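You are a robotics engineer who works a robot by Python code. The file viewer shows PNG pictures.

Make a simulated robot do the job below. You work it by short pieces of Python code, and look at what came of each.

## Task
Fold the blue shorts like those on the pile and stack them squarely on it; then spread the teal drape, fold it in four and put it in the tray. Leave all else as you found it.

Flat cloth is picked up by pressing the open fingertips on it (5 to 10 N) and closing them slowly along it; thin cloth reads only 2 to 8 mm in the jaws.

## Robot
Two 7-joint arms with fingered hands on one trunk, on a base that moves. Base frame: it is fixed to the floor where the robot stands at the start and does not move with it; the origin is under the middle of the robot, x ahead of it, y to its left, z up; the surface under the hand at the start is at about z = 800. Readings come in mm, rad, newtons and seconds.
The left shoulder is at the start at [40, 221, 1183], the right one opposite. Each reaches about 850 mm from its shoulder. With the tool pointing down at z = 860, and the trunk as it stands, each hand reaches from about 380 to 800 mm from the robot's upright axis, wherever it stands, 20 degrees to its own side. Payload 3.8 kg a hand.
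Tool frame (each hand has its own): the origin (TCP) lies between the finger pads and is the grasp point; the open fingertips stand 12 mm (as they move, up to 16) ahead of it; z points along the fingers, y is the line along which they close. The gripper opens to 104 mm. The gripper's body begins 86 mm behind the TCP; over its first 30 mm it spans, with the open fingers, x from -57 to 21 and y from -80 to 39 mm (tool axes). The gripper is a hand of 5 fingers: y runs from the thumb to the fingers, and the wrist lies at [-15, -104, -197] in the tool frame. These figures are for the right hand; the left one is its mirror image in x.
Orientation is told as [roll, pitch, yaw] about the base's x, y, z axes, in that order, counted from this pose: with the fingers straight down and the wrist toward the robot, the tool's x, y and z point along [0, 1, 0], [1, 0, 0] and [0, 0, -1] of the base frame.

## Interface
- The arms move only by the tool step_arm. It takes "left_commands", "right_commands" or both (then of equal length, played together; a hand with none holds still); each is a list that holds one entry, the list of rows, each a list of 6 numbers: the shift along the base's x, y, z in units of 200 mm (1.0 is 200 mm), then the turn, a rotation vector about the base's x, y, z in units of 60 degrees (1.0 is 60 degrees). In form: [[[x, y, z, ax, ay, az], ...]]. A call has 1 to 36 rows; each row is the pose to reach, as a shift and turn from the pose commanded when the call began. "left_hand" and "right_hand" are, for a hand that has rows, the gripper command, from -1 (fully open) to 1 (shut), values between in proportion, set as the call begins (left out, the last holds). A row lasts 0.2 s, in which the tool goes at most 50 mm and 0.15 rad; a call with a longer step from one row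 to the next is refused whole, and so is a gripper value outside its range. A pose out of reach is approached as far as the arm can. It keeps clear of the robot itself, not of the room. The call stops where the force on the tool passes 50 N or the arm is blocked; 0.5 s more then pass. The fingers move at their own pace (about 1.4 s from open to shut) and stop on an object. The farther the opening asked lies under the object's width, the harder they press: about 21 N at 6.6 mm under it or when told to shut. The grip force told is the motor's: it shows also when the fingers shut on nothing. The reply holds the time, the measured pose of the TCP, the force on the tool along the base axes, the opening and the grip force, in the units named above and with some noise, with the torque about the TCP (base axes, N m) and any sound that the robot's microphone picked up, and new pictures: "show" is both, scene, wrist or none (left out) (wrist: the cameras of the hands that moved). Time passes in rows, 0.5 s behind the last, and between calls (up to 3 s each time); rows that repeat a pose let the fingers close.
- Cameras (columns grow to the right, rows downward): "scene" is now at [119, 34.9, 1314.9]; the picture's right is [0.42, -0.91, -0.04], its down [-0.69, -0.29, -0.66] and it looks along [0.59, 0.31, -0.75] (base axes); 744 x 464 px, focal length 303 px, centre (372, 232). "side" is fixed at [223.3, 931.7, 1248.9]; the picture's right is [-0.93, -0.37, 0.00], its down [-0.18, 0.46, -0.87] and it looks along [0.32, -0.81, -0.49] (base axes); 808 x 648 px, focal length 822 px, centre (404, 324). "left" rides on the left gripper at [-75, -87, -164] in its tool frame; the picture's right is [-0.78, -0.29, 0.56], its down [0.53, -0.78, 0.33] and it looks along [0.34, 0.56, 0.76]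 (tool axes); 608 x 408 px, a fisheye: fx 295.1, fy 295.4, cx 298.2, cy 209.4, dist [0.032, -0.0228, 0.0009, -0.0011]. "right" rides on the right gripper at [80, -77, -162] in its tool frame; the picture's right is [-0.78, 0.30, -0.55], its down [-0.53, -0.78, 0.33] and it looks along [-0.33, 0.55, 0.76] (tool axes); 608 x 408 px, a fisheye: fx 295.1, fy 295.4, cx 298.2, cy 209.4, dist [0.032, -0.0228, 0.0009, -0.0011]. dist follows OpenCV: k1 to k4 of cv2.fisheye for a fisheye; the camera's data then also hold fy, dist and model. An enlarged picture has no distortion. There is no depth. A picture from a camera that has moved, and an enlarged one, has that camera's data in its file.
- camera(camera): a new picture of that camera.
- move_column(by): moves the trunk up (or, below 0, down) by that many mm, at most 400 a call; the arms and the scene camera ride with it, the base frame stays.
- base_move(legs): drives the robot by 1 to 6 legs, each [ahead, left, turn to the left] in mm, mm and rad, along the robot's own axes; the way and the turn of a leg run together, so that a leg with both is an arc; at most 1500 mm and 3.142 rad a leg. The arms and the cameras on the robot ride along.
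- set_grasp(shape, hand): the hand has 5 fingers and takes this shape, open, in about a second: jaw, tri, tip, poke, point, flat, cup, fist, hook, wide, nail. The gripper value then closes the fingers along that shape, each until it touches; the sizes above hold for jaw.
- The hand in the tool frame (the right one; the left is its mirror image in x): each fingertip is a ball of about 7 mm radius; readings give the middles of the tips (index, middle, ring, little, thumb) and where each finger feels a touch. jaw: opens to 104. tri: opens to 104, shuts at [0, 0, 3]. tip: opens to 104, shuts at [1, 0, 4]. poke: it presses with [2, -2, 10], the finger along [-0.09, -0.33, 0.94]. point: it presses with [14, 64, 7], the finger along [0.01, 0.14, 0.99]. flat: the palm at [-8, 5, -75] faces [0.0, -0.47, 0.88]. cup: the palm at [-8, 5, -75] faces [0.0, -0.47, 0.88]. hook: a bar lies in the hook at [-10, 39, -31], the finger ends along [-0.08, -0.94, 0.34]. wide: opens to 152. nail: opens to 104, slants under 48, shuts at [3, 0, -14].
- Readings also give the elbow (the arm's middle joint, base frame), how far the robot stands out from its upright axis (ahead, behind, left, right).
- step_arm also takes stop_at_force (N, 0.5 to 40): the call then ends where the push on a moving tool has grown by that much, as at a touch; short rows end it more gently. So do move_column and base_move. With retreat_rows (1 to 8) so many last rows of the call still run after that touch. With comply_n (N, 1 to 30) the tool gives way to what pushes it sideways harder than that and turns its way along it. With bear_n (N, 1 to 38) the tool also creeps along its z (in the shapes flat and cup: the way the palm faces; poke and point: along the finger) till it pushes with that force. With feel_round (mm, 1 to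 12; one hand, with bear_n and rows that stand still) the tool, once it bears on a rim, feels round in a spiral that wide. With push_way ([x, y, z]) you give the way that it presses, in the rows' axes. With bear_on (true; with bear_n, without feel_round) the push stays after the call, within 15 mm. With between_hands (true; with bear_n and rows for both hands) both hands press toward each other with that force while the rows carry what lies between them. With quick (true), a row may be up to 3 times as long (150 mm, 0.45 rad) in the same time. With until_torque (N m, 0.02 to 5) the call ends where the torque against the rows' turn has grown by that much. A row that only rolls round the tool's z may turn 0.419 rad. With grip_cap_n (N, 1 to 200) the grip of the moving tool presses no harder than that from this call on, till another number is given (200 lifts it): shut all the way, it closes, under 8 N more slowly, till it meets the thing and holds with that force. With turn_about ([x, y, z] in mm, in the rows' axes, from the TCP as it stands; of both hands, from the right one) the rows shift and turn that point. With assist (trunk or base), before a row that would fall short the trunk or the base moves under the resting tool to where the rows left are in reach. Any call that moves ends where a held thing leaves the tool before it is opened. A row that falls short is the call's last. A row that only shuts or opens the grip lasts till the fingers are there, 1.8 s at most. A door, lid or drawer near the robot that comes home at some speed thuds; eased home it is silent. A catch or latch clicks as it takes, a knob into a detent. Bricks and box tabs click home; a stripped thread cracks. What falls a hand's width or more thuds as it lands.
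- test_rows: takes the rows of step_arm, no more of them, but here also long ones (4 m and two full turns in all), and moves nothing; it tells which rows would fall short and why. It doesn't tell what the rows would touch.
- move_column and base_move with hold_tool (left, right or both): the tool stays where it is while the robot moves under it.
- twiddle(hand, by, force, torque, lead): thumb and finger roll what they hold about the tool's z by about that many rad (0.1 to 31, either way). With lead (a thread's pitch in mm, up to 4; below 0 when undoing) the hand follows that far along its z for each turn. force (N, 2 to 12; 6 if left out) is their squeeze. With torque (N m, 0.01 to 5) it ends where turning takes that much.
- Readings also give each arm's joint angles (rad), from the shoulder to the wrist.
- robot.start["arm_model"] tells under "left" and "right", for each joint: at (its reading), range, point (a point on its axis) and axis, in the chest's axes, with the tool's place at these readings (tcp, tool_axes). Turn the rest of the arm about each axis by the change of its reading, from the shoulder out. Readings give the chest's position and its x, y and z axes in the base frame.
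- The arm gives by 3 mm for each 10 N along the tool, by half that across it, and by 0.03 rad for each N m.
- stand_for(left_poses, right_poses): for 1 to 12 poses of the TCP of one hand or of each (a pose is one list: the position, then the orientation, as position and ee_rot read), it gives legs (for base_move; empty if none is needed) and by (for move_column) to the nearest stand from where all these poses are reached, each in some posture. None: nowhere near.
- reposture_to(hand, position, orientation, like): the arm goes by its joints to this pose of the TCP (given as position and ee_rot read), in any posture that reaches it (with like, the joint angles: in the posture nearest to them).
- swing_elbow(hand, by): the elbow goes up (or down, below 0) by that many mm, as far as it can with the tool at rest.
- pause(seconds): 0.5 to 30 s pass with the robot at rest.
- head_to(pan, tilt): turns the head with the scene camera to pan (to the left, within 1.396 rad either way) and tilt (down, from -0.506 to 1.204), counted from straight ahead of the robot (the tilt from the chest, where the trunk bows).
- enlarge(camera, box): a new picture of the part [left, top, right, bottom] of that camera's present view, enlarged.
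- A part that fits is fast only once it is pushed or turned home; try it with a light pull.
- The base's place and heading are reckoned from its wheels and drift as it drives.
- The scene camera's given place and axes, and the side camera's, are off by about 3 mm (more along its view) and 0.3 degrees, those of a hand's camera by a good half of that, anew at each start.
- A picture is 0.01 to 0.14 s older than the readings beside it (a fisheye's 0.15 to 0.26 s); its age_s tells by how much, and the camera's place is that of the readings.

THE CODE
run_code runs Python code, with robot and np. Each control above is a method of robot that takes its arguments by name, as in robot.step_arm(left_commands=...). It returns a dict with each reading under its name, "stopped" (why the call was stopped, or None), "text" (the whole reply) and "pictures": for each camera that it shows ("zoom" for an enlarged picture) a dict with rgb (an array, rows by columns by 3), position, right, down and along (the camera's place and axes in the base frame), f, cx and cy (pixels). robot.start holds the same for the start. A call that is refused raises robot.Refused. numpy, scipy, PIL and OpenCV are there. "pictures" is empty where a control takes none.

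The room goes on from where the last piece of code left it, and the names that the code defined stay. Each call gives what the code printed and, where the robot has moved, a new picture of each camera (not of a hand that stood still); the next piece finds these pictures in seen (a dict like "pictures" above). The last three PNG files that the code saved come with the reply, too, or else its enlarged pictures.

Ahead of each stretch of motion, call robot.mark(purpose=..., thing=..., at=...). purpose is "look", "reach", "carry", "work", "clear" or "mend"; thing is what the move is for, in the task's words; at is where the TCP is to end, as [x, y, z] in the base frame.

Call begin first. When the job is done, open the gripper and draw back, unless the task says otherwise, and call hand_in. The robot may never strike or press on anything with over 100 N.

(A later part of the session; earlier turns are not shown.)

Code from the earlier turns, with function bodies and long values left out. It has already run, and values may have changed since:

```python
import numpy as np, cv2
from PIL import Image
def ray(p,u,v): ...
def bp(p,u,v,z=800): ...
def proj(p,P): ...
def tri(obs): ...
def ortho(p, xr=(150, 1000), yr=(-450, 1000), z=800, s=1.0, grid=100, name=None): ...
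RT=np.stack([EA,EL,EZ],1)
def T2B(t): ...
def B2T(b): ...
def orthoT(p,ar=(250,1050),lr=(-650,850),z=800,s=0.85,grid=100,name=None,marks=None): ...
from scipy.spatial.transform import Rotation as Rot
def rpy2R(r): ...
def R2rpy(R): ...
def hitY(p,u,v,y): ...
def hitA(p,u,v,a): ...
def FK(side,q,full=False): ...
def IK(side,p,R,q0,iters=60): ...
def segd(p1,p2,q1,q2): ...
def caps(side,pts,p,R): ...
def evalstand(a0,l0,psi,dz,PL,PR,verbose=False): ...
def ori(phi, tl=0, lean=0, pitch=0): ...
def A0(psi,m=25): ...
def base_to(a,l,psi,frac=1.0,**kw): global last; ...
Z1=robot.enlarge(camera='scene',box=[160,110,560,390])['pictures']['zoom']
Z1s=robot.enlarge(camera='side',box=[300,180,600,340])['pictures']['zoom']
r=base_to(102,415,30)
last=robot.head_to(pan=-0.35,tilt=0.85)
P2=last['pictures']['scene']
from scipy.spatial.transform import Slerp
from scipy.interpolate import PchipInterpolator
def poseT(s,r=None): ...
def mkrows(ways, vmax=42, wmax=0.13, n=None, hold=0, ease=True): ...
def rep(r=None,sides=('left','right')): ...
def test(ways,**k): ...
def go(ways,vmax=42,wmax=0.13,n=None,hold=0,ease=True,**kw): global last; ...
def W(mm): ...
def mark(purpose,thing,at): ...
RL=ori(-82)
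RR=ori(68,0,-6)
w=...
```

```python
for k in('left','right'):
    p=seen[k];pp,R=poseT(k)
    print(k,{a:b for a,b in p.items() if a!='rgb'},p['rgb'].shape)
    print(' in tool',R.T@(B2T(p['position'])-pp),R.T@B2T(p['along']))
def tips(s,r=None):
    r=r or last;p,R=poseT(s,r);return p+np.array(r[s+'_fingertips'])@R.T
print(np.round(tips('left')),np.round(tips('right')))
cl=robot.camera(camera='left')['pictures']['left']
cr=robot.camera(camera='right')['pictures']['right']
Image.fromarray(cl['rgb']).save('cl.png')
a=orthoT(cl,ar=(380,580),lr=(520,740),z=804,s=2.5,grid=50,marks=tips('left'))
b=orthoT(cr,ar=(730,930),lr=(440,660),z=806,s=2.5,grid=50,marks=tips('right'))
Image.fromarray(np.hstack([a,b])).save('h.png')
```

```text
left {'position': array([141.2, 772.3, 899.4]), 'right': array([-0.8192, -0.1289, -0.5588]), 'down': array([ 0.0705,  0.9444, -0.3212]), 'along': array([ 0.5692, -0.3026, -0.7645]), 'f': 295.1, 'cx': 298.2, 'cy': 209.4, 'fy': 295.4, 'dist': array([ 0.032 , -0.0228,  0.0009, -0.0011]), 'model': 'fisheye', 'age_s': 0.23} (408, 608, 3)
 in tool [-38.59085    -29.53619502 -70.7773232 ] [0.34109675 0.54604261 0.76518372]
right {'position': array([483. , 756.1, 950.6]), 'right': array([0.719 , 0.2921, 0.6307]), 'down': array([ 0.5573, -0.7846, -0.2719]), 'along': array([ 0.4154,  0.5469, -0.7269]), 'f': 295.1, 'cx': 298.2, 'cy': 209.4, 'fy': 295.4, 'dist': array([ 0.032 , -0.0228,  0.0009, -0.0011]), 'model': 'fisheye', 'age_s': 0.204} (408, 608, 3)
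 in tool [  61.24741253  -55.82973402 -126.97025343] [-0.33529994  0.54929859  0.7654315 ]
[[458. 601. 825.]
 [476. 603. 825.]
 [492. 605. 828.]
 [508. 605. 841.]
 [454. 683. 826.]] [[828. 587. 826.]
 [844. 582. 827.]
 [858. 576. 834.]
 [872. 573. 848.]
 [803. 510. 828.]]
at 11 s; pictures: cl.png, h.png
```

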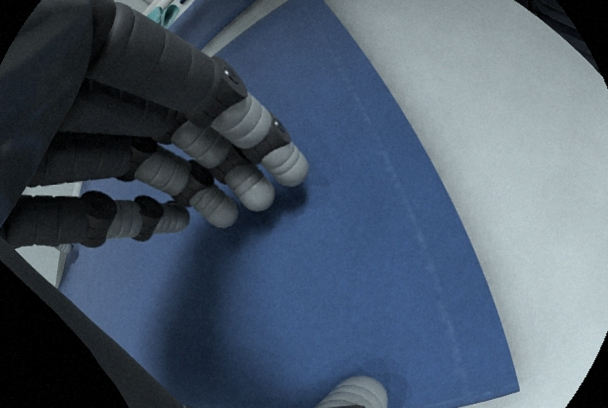

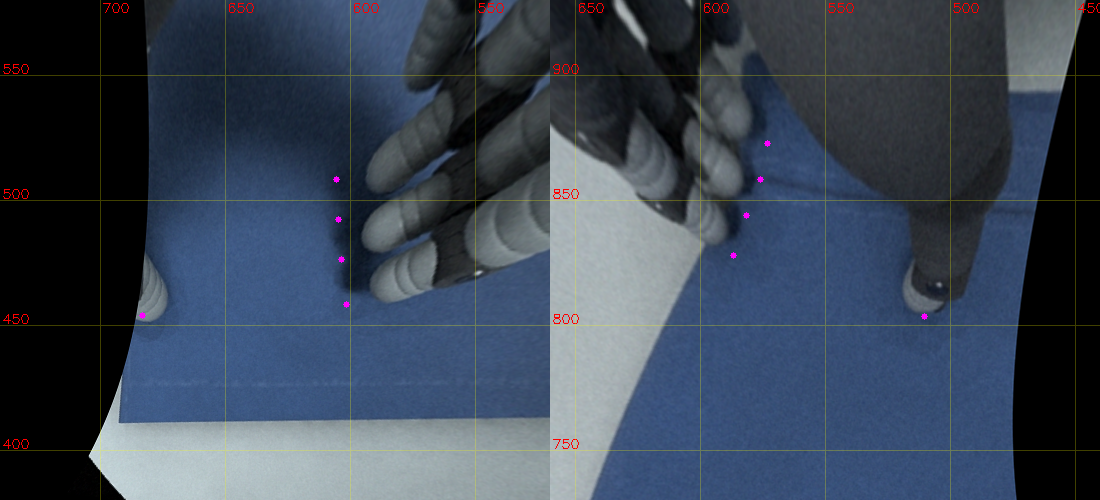

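```python
def still(sides,n): return {s+'_commands':[[[0]*6]*n] for s in sides}
def shiftrows(d,n,hold=0):
    return [[list(T2B(np.array(d)*min(1,(i+1)/n))/200)+[0,0,0] for i in range(n+hold)]]
mark('work','blue shorts',[464,608,815])
last=robot.step_arm(**still(('left','right'),7),bear_n=7);rep()
dl=RL[:,1]*16;dr=-RR[:,1]*16
last=robot.step_arm(left_commands=shiftrows(dl,2,1),right_commands=shiftrows(dr,2,1),left_hand=W(34),right_hand=W(34),bear_n=7);rep()
```

```text
t 12.7 stopped None
  left [458.6 641.4 816. ] z [ 0.  0. -1.] y [ 0.14 -0.99 -0.  ] F [0.  0.  1.4] w 66.5 g 0.0 q [ 0.74  0.4  -0.8   1.58  1.31 -1.52 -1.16] elb [136. 800. 972.]
  right [819.2 547.7 817.6] z [ 0.1  -0.03 -0.99] y [0.38 0.93 0.  ] F [-2.2 -0.5  5.8] w 67.0 g 0.0 q [ 1.    0.4  -0.56  0.85  0.97 -1.   -0.68] elb [ 499.  274. 1031.]
   ['left_mean force: [0.03, -0.11, 1.0]', 'right_mean force: [-1.32, -0.82, 2.25]', "left joints allow a turn about the tool's z of: [2.269, -2.967]", "right joints allow a turn about the tool's z of: [1.92, -0.349]"]
t 13.9 stopped None
  left [461.8 625.2 813.9] z [ 0.  0. -1.] y [ 0.14 -0.99 -0.  ] F [ 0.8 -0.9  2.6] w 29.8 g 9.7 q [ 0.73  0.37 -0.82  1.58  1.29 -1.5  -1.14] elb [141. 793. 969.]
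  right [813.7 532.9 816.9] z [ 0.1  -0.04 -0.99] y [0.38 0.93 0.  ] F [-2.3 -0.7  4.5] w 32.2 g 10.9 q [ 0.95  0.45 -0.54  0.94  0.98 -1.02 -0.65] elb [ 495.  256. 1023.]
   ["left joints allow a turn about the tool's z of: [2.269, -2.793]", "right joints allow a turn about the tool's z of: [1.92, -0.349]"]
at 14 s; pictures: scene, right, left, side
```

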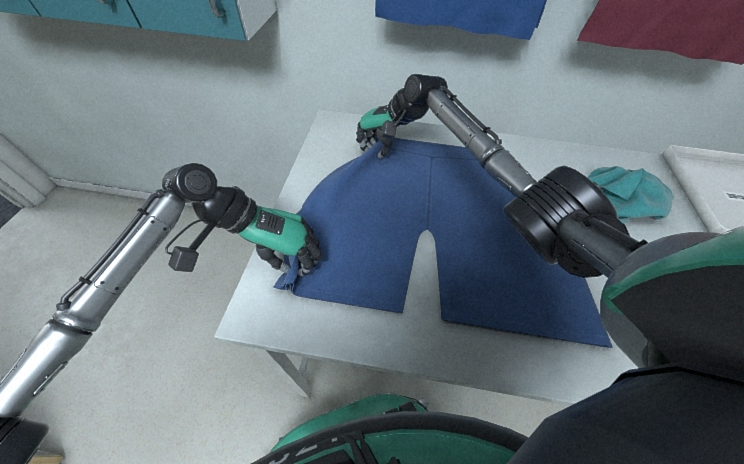

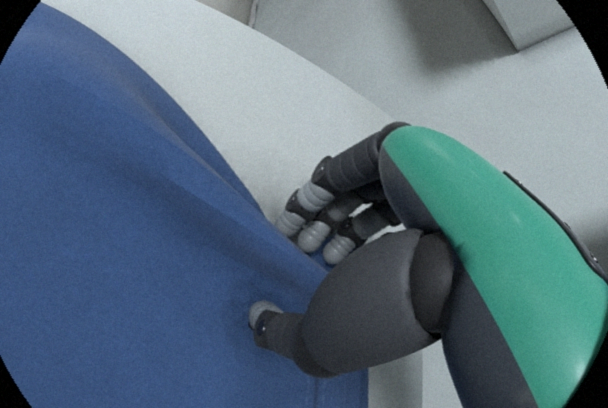

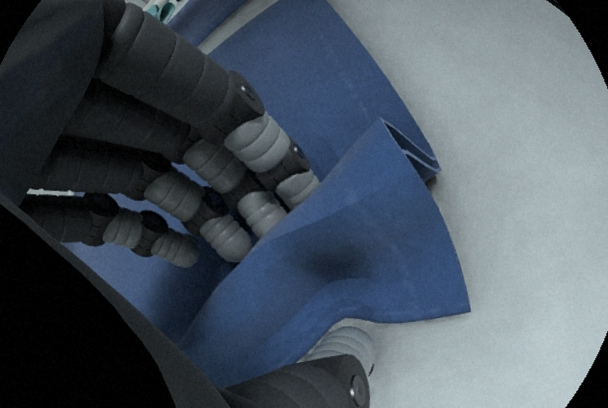

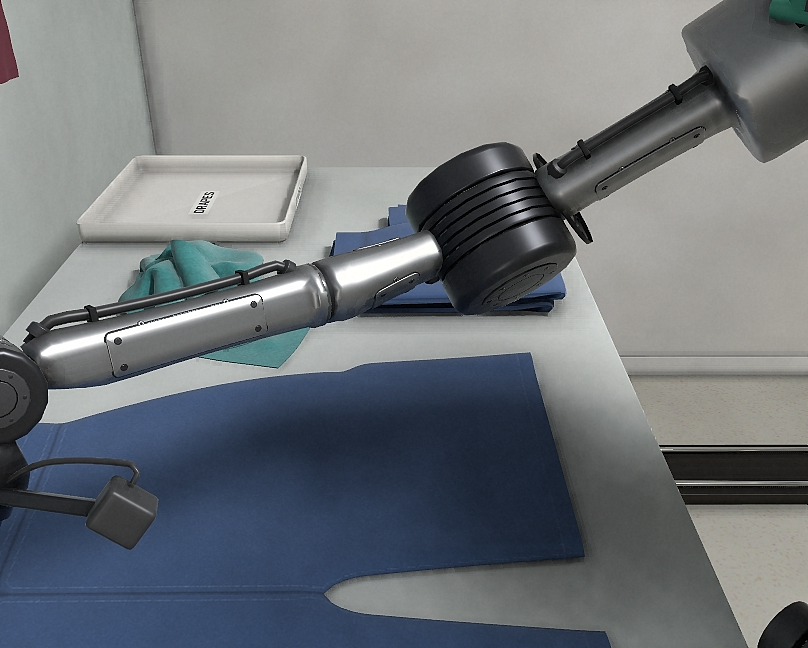

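```python
dl=RL[:,1]*12;dr=-RR[:,1]*12
last=robot.step_arm(left_commands=shiftrows(dl,2,2),right_commands=shiftrows(dr,2,2),left_hand=1,right_hand=1,bear_n=6);rep()
gL=poseT('left')[0];gR=poseT('right')[0]
```

```text
t 16.1 stopped None
  left [462.5 613.6 814. ] z [ 0. -0. -1.] y [ 0.14 -0.99  0.  ] F [1.1 0.5 6.5] w 7.5 g 21.3 q [ 0.73  0.35 -0.83  1.59  1.28 -1.49 -1.12] elb [144. 789. 967.]
  right [808.6 522.9 816.6] z [ 0.1  -0.03 -0.99] y [0.37 0.93 0.01] F [-2.5  1.2  7.2] w 10.0 g 21.0 q [ 0.91  0.49 -0.53  1.    0.99 -1.02 -0.65] elb [ 491.  242. 1018.]
   ['left_mean force: [0.45, 0.86, 5.7]', 'right_mean force: [-1.96, 0.59, 6.58]', "left joints allow a turn about the tool's z of: [2.269, -2.793]", "right joints allow a turn about the tool's z of: [2.094, -0.524]"]
at 16 s; pictures: scene, right, left, side
```

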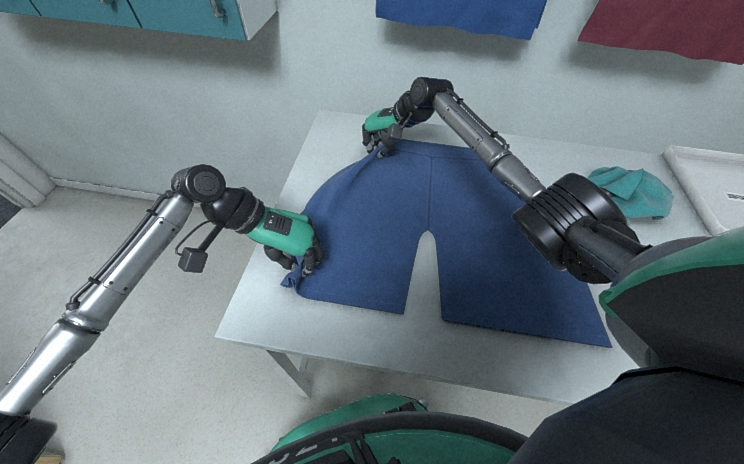

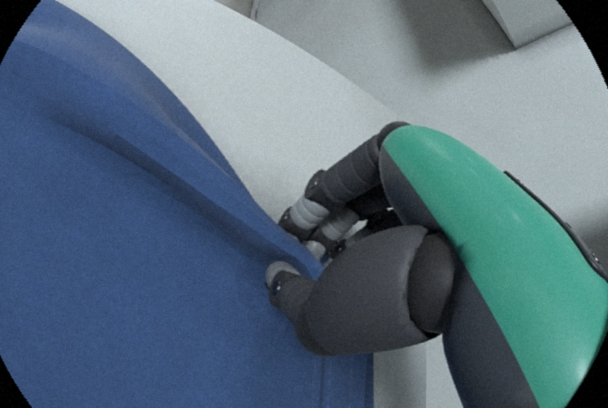

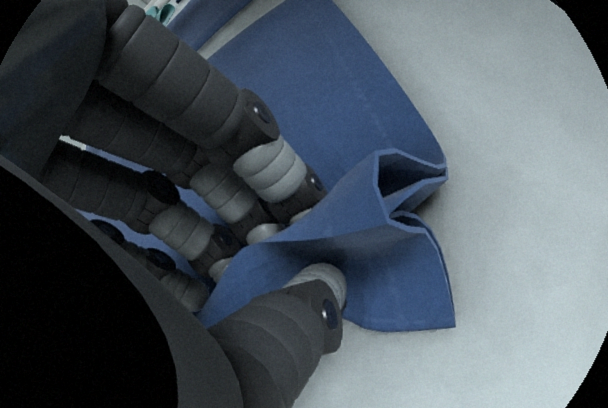

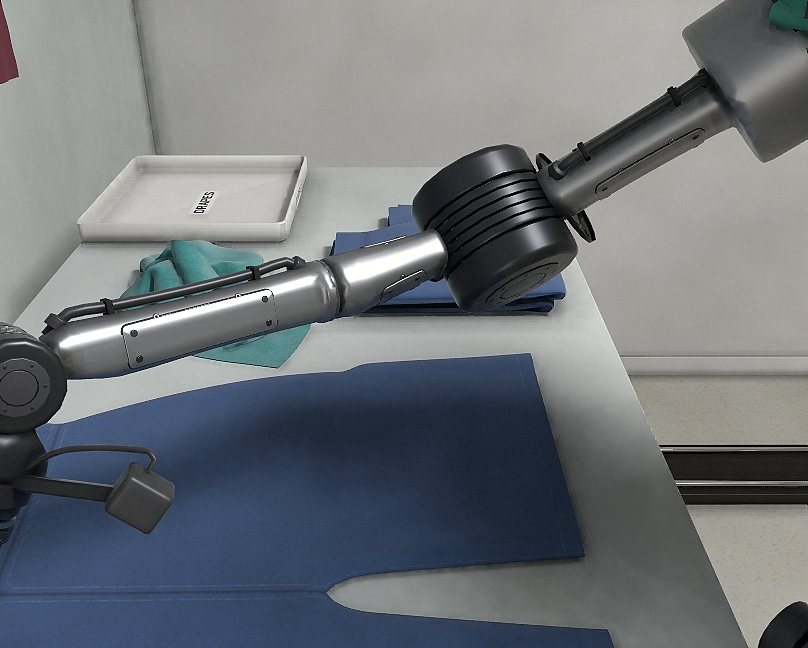

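```python
orthoT(seen['scene'],ar=(300,1000),lr=(0,760),z=804,s=1.3,grid=50,name='sh.png');
```

```text
at 16 s; pictures: sh.png
```

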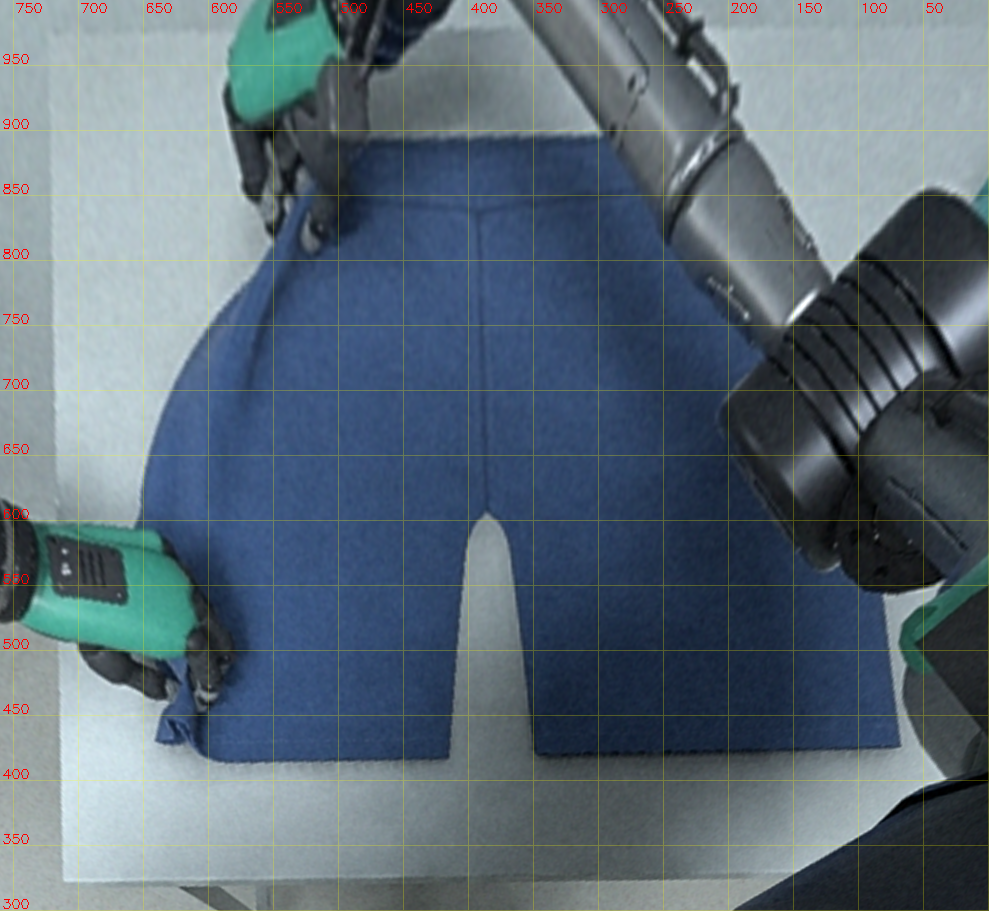

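```python
for l0 in (230,200):
  for tlL,tlR,phR in ((25,25,80),(15,25,80),(30,30,90)):
    PL=[([472,300,1000],ori(-82)),([473,210,930],ori(-88,tlL/2)),([474,153,830],ori(-92,tlL))]
    PR=[([812,295,885],ori(72,0,-6)),([814,275,865],ori(76,tlR/2,-8)),([816,261,830],ori(phR,tlR,-10))]
    print(l0,tlL,tlR,phR,np.round(evalstand(104,l0,30,0,PL,PR)))
w={'left':[([465,596,880],RL),([469,552,950],RL),([473,495,1003],RL)],'right':[([809,517,845],RR),([810,507,870],ori(70,0,-6)),([811,493,890],ori(72,0,-6))]}
if test(w,vmax=28):
    mark('work','blue shorts',[473,495,1003])
    go(w,vmax=28)
```

```text
230 25 25 80 [ 16.  49. 573.]
230 15 25 80 [  0.  60. 573.]
230 30 30 90 [ 54.  41. 596.]
200 25 25 80 [  0.  55. 575.]
200 15 25 80 [  0.  69. 575.]
200 30 30 90 [  6.  42. 597.]
10 rows: ['every row is in reach']
t 19.0 stopped None
  left [ 474.2  495.5 1000.3] z [-0.01  0.   -1.  ] y [ 0.14 -0.99 -0.  ] F [ 0.6 -0.4  0. ] w 0.0 g 20.9 q [ 1.15  0.17 -0.98  1.73  1.46 -1.56 -0.59] elb [ 242.  780. 1051.]
  right [811.5 491.1 884.7] z [ 0.1  -0.04 -0.99] y [ 0.31  0.95 -0.01] F [-1.7 -0.1  0. ] w 3.5 g 20.6 q [ 0.94  0.6  -0.48  1.14  1.06 -1.2  -0.67] elb [ 501.  216. 1036.]
   ["left joints allow a turn about the tool's z of: [2.443, -3.491]", "right joints allow a turn about the tool's z of: [2.443, -0.698]"]
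at 19 s; pictures: scene, right, left, side
```

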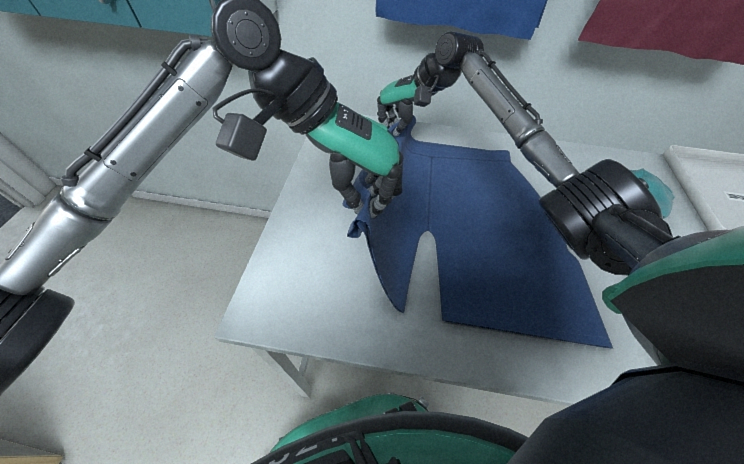

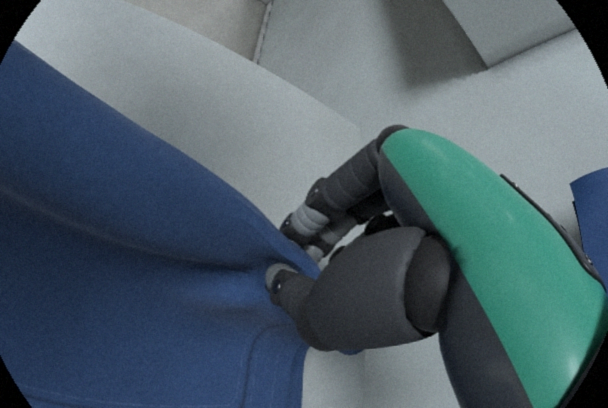

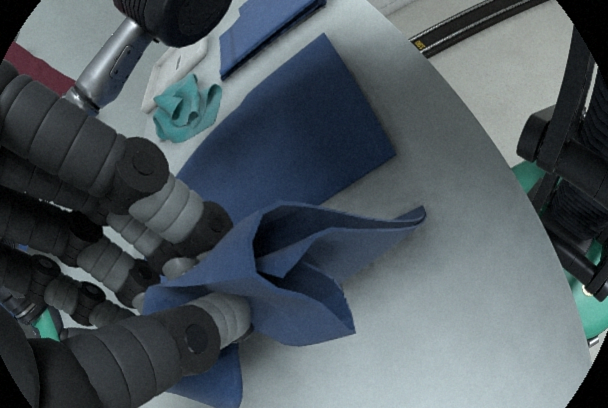

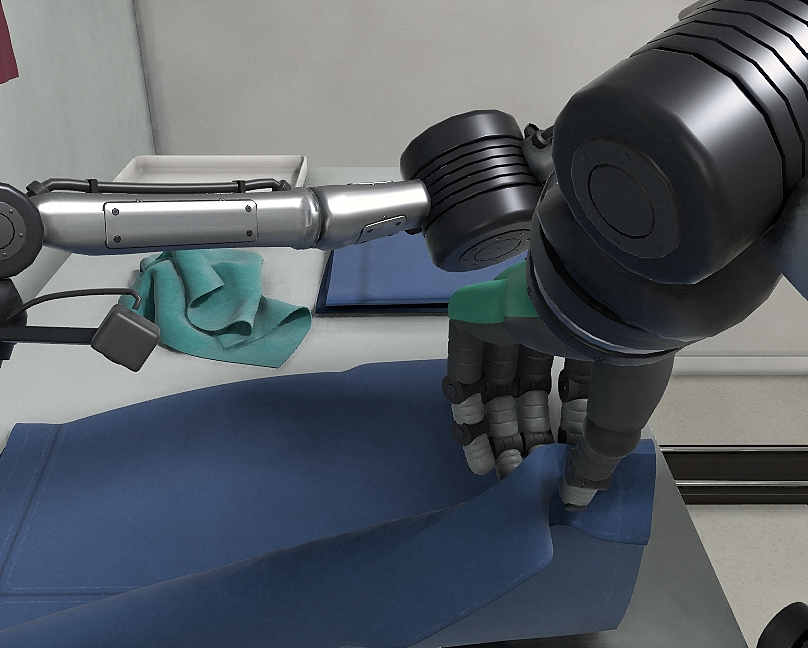

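```python
mark('work','blue shorts',[474,290,1000])
r=base_to(104,212,30.2);rep()
orthoT(r['pictures']['scene'],ar=(300,1000),lr=(0,760),z=804,s=1.3,grid=50,name='sh.png');
```

```text
leg [-102.835 -176.736   -0.   ] stopped None -> base T [102. 213.] 30.1
t 21.4 stopped None
  left [472.7 290.5 999.7] z [-0. -0. -1.] y [ 0.14 -0.99 -0.  ] F [ 0.3 -0.2  0.1] w 0.0 g 21.2 q [ 1.15  0.17 -0.98  1.73  1.46 -1.56 -0.59] elb [ 240.  576. 1051.]
  right [810.5 287.1 884.8] z [ 0.1  -0.04 -0.99] y [ 0.31  0.95 -0.01] F [-2.1 -0.4  0.2] w 3.5 g 21.6 q [ 0.94  0.59 -0.48  1.14  1.06 -1.2  -0.67] elb [ 501.   13. 1036.]
at 21 s; pictures: scene, right, left, side, sh.png
```

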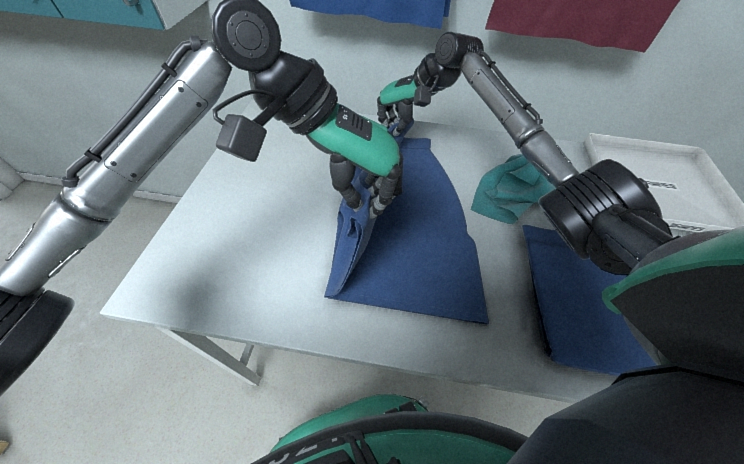

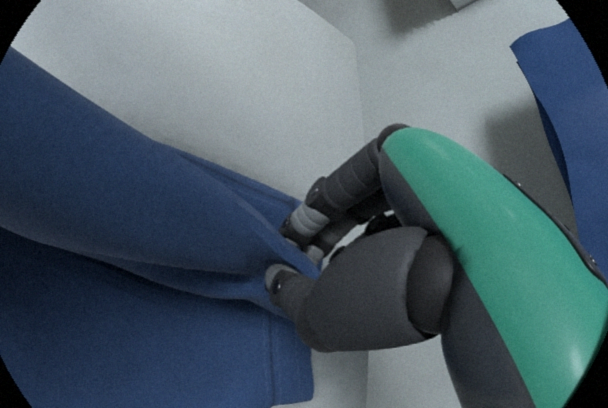

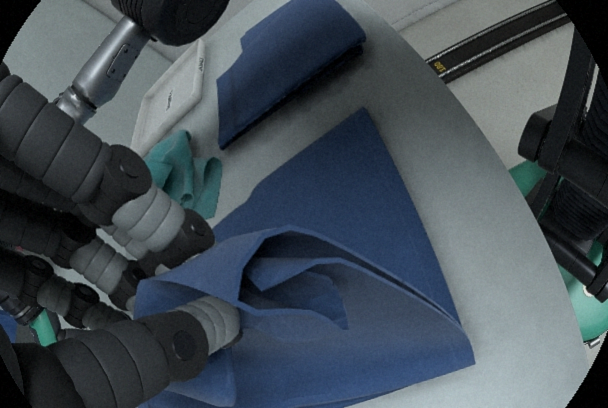

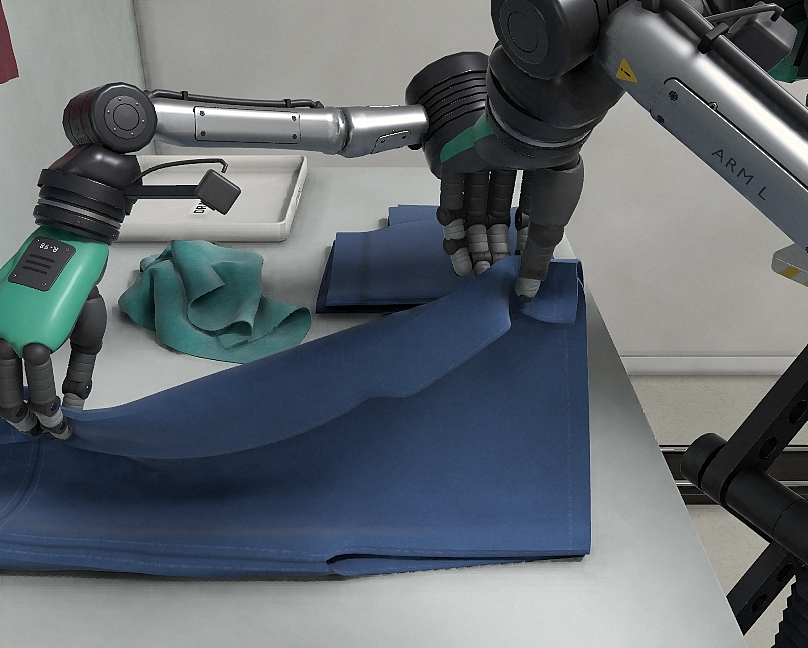

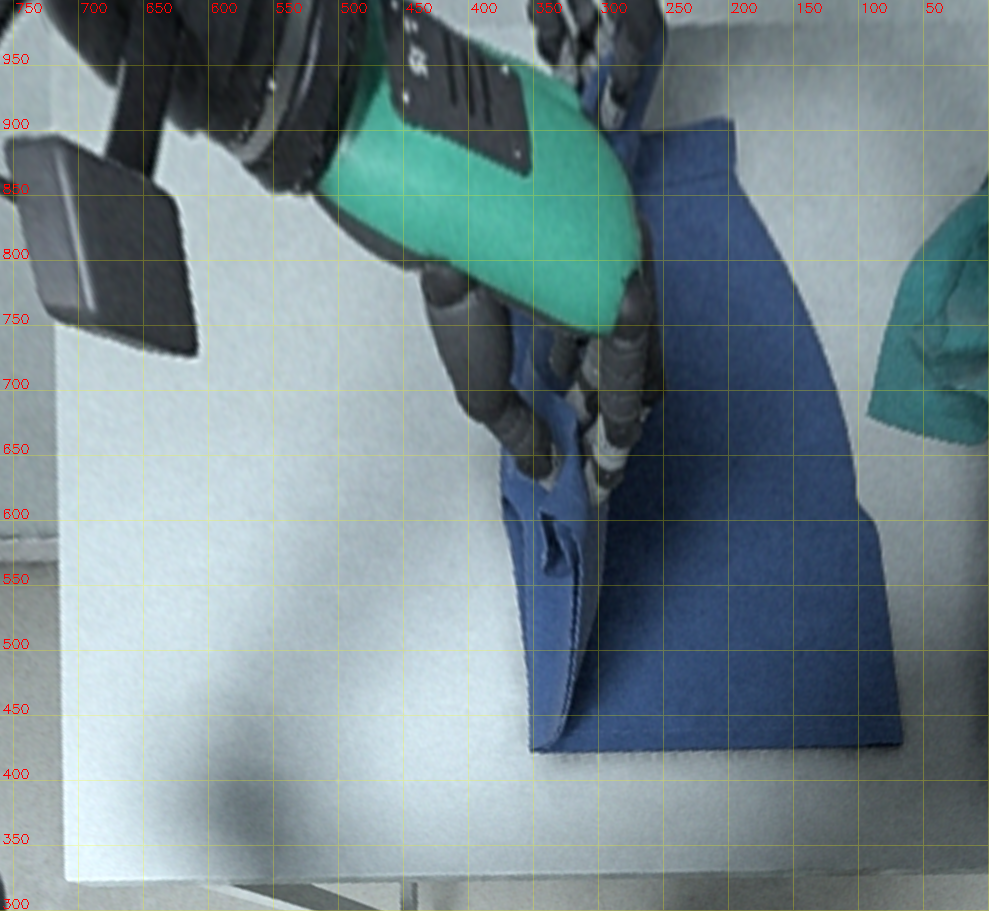

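```python
w={'left':[([474,225,950],ori(-85,7)),([474,180,885],ori(-88,14)),([474,163,832],ori(-90,20))],'right':[([812,278,870],ori(75,8,-7)),([813,268,850],ori(79,17,-8)),([814,263,833],ori(82,25,-10))]}
if test(w,vmax=25):
    mark('work','blue shorts',[474,163,832])
    go(w,vmax=25)
```

```text
10 rows: ['every row is in reach']
t 24.2 stopped None
  left [473.6 163.5 832.3] z [-0.    0.34 -0.94] y [ 0.   -0.94 -0.34] F [-0.7  0.5  2.4] w 0.0 g 21.3 q [ 1.27 -0.26 -1.59  1.29  1.33 -1.28 -0.56] elb [ 296.  461. 1075.]
  right [814.2 263.6 833.4] z [ 0.17  0.39 -0.9 ] y [0.14 0.9  0.42] F [-2.  -0.9  1.3] w 3.0 g 21.1 q [ 0.7   0.56 -0.17  0.98  1.56 -1.05 -1.37] elb [467.  -7. 993.]
   ["left joints allow a turn about the tool's z of: [0.349, -1.571]", "right joints allow a turn about the tool's z of: [1.396, -0.524]"]
at 24 s; pictures: scene, right, left, side
```

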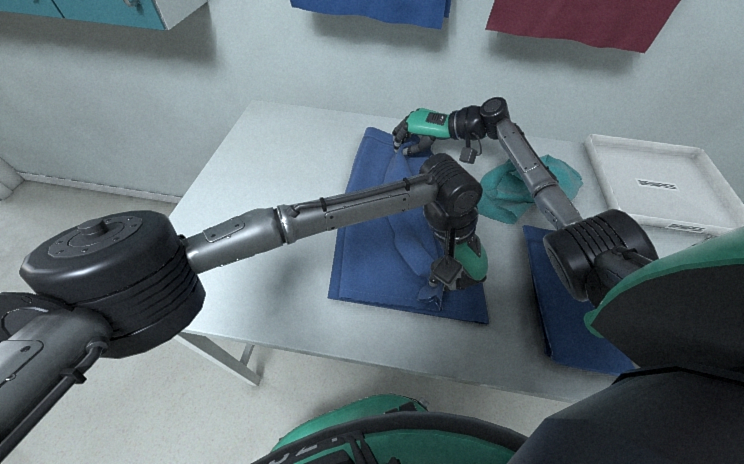

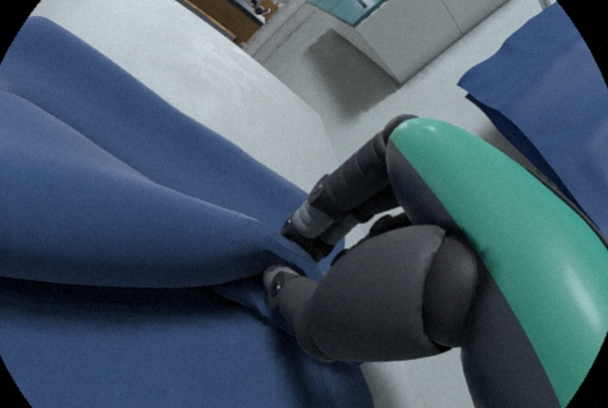

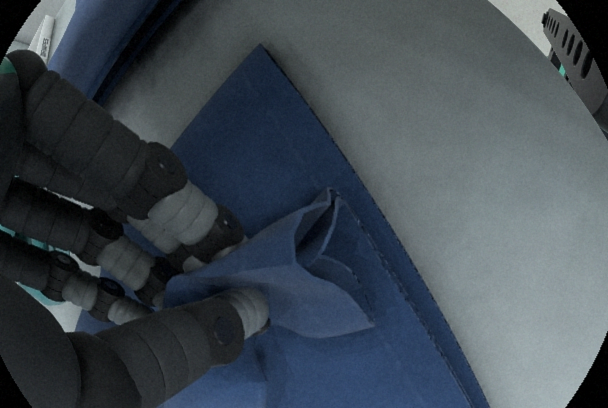

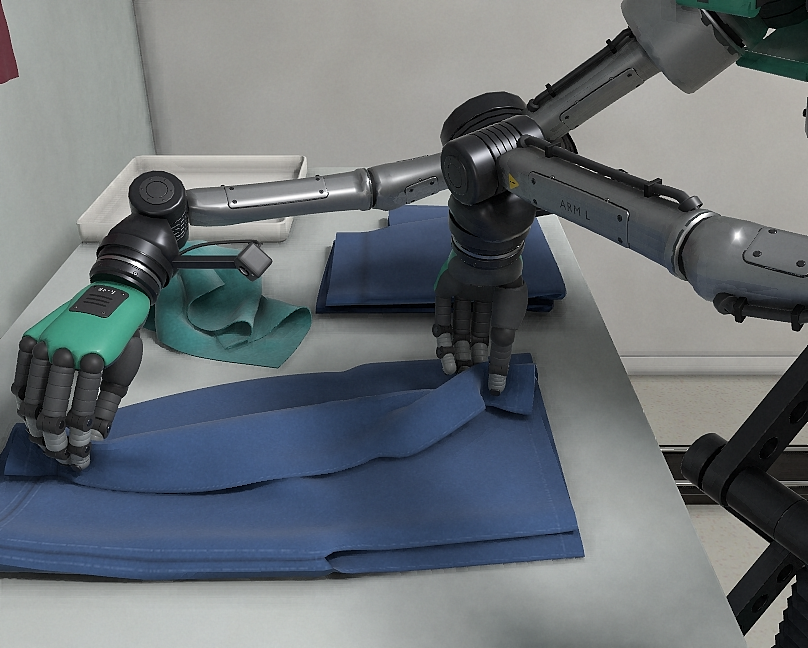

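```python
mark('clear','blue shorts',[474,150,836])
go({'left':[([474,152,836],ori(-90,12))],'right':[([813,252,837],ori(82,17,-10))]},n=3,left_hand=W(45),right_hand=W(45))
robot.enlarge(camera='side',box=[0,300,620,600]);
```

```text
t 26.1 stopped None
  left [474.9 151.6 835.3] z [ 0.    0.21 -0.98] y [ 0.   -0.98 -0.21] F [-0.7  0.2  1.4] w 44.0 g 0.0 q [ 1.22 -0.21 -1.55  1.32  1.35 -1.21 -0.61] elb [ 290.  473. 1062.]
  right [813.4 252.3 836.7] z [ 0.17  0.27 -0.95] y [0.14 0.95 0.29] F [-1.4 -1.   0.9] w 45.0 g 0.0 q [ 0.71  0.62 -0.24  1.06  1.44 -1.07 -1.24] elb [ 471.  -17. 1001.]
   ["left joints allow a turn about the tool's z of: [0.349, -1.745]", "right joints allow a turn about the tool's z of: [1.396, -0.524]"]
at 26 s; pictures: scene, right, left, side, 051_zoom.png
```

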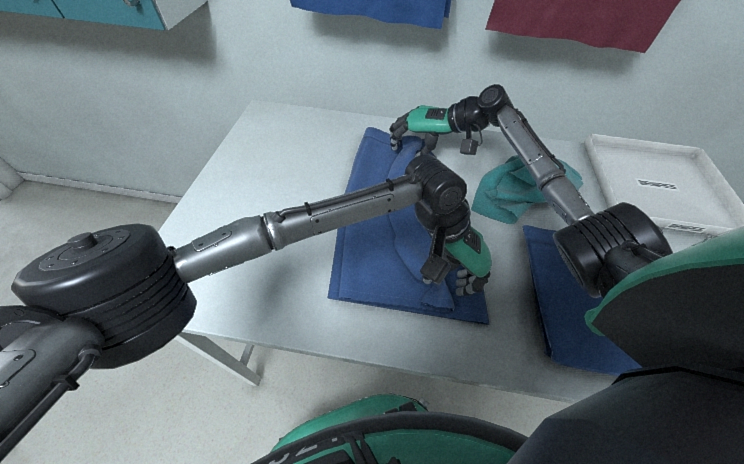

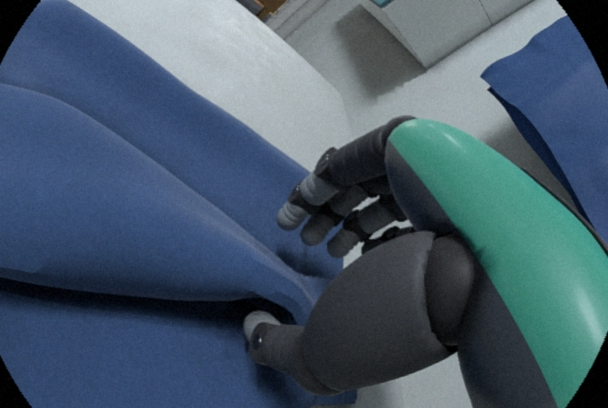

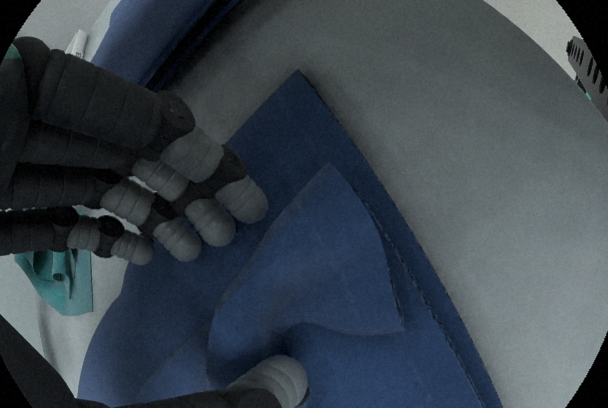

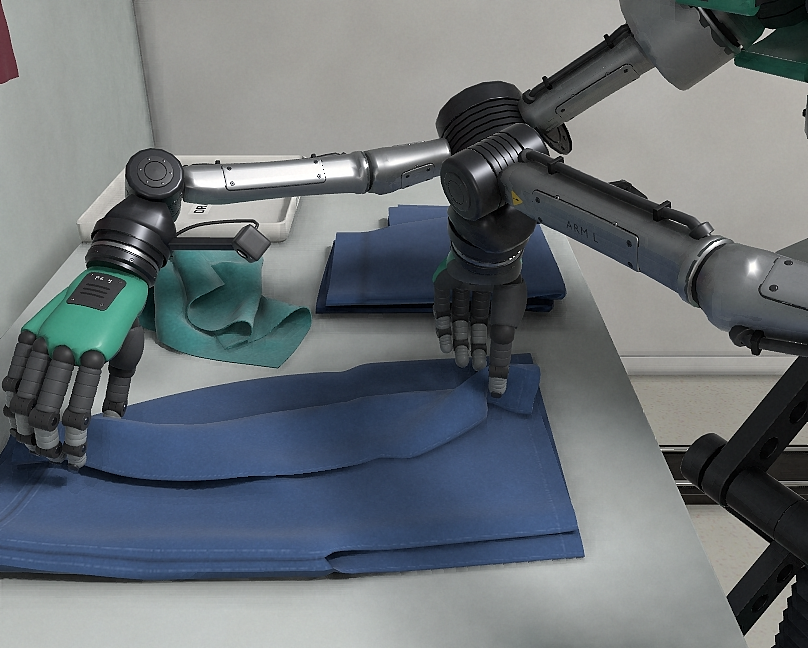

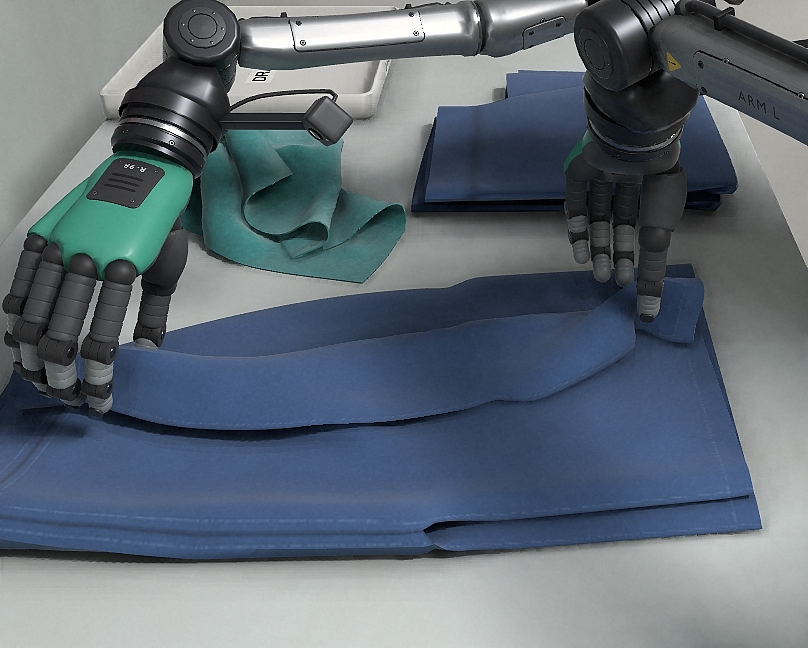

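```python
RL2=ori(-90,-4);RR2=ori(86,-4,-6)
w={'left':[([474,152,823],RL2),([476,110,822],RL2),([480,55,823],RL2)],'right':[([813,258,824],RR2),([810,210,822],RR2),([808,145,823],RR2)]}
if test(w,vmax=15):
    mark('work','blue shorts',[480,55,823])
    go(w,vmax=15)
    print(np.round(tips('left')),np.round(tips('right')))
    robot.enlarge(camera='side',box=[0,300,620,600]);
```

```text
12 rows: ['every row is in reach']
t 29.6 stopped None
  left [480.   55.  823.3] z [-0.   -0.07 -1.  ] y [-0.   -1.    0.07] F [ 0.2 -0.3  1. ] w 44.0 g 0.0 q [ 1.1  -0.36 -1.54  1.11  1.46 -0.99 -0.79] elb [ 283.  422. 1040.]
  right [807.6 144.5 822.6] z [ 0.1  -0.08 -0.99] y [ 0.07  0.99 -0.07] F [-1.8  0.6  0.6] w 45.5 g 0.0 q [ 0.78  0.78 -0.36  1.04  1.31 -1.29 -1.21] elb [ 483.  -49. 1031.]
   ["left joints allow a turn about the tool's z of: [0.0, -1.222]", "right joints allow a turn about the tool's z of: [1.92, -0.524]"]
[[474.  25. 822.]
 [491.  26. 821.]
 [507.  24. 826.]
 [523.  24. 838.]
 [480.  86. 819.]] [[804. 174. 816.]
 [821. 173. 818.]
 [837. 172. 824.]
 [851. 174. 837.]
 [806. 115. 822.]]
at 30 s; pictures: scene, right, left, side, 055_zoom.png
```

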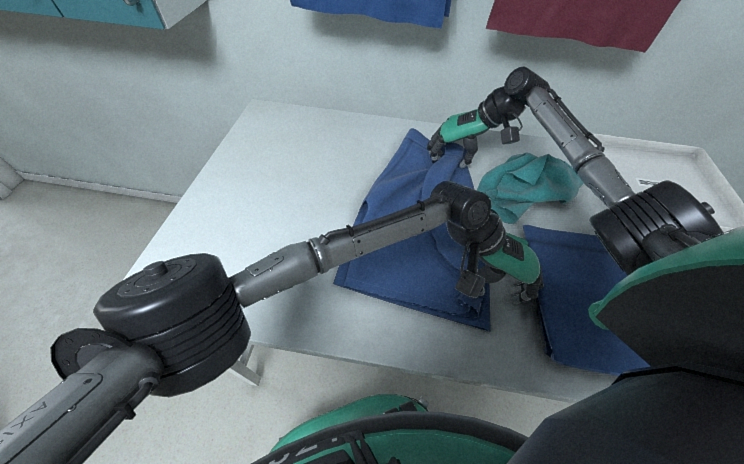

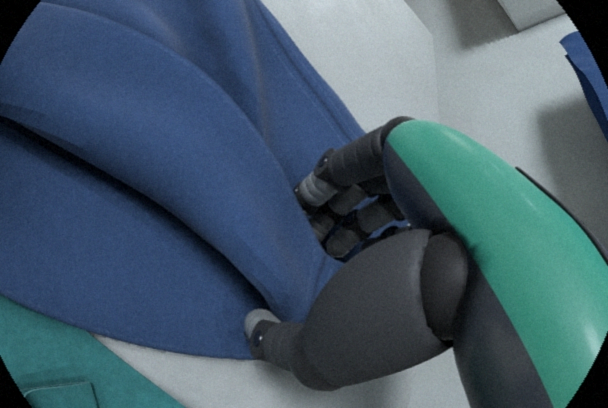

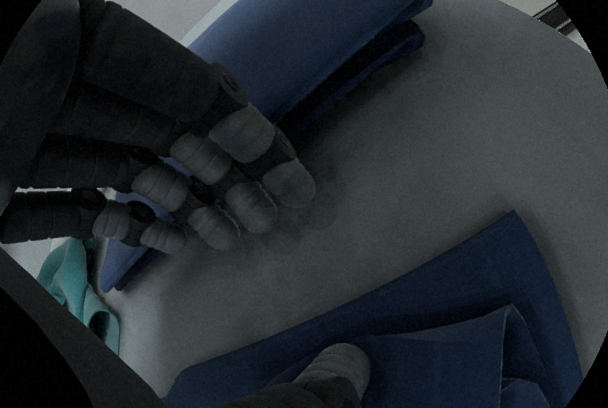

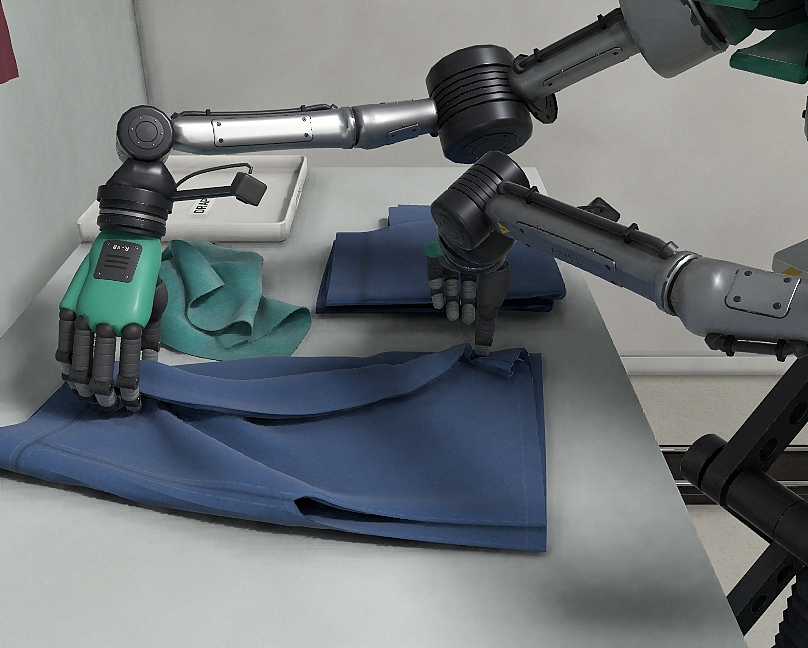

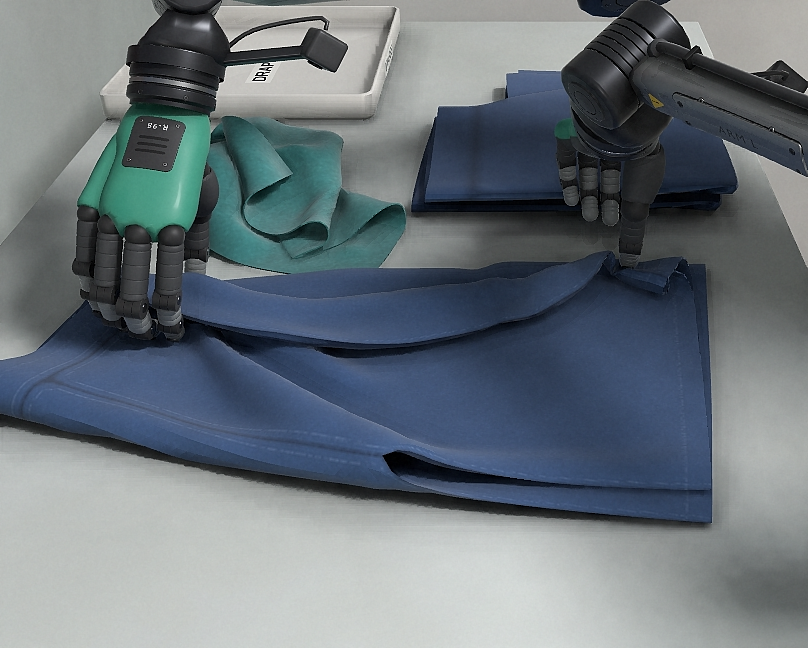

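```python
robot.enlarge(camera='side',box=[0,320,260,500]);
robot.enlarge(camera='side',box=[380,290,580,430]);
robot.enlarge(camera='scene',box=[320,100,560,340]);
```

```text
at 30 s; pictures: 057_zoom.png, 058_zoom.png, 059_zoom.png
```

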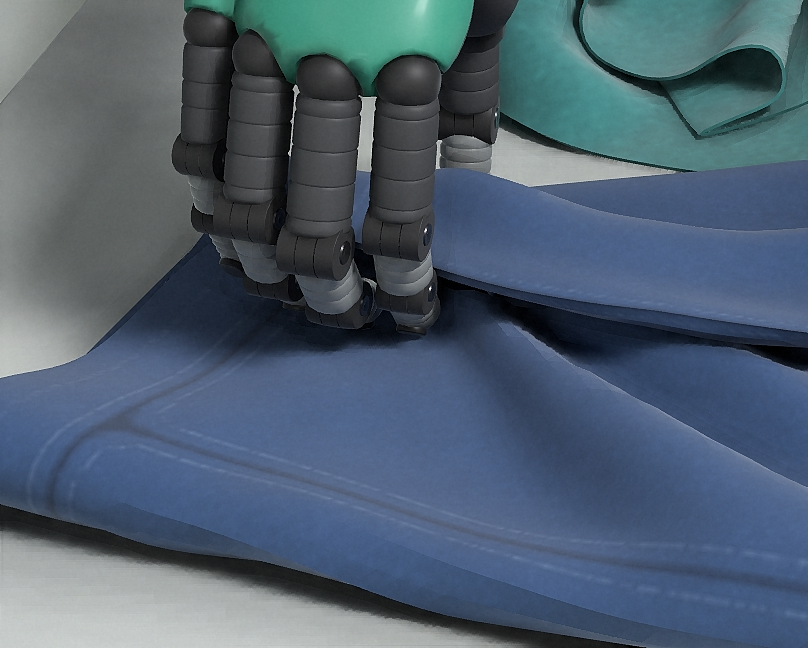

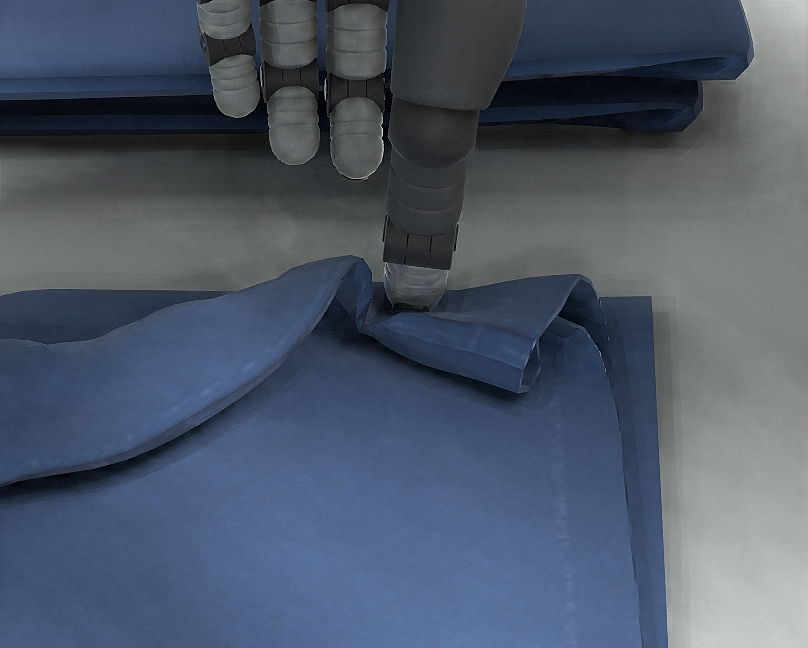

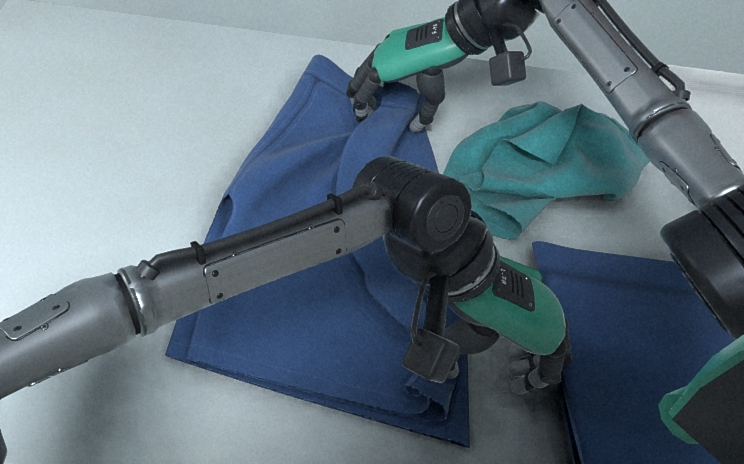

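```python
def via(tip,R,off): return (np.array(tip,float)-R@np.array(off,float),R)
offF=[-2.5,29.5,4.2]
w={'right':[via([812,171,829],ori(86,-10,-6),offF),via([811,157,843],ori(86,-18,-6),offF),via([810,132,851],ori(86,-25,-6),offF),via([808,105,850],ori(86,-28,-6),offF)],
   'left':[([480,56,842],RL2),([478,80,870],RL2),([476,130,890],RL2),([474,190,900],RL2)]}
if test(w,vmax=18):
    mark('mend','blue shorts',w['right'][-1][0])
    go(w,vmax=18)
    robot.enlarge(camera='side',box=[0,300,620,600]);
```

```text
11 rows: ['every row is in reach']
t 32.2 stopped None
  right [803.3  80.2 867.3] z [ 0.1  -0.47 -0.88] y [ 0.07  0.88 -0.46] F [-2.1  0.7  0.1] w 45.2 g 0.0 q [ 0.9   0.87 -0.54  1.17  1.06 -1.52 -1.04] elb [ 495.  -63. 1062.]
  left [474.3 190.5 900.3] z [ 0.   -0.07 -1.  ] y [ 0.   -1.    0.07] F [ 0.1 -0.3  0.8] w 44.0 g 0.1 q [ 1.33  0.07 -1.49  1.55  1.69 -1.05 -0.76] elb [ 270.  555. 1086.]
   ["left joints allow a turn about the tool's z of: [1.047, -2.618]", "right joints allow a turn about the tool's z of: [2.967, -0.698]"]
at 32 s; pictures: scene, right, left, side, 062_zoom.png
```

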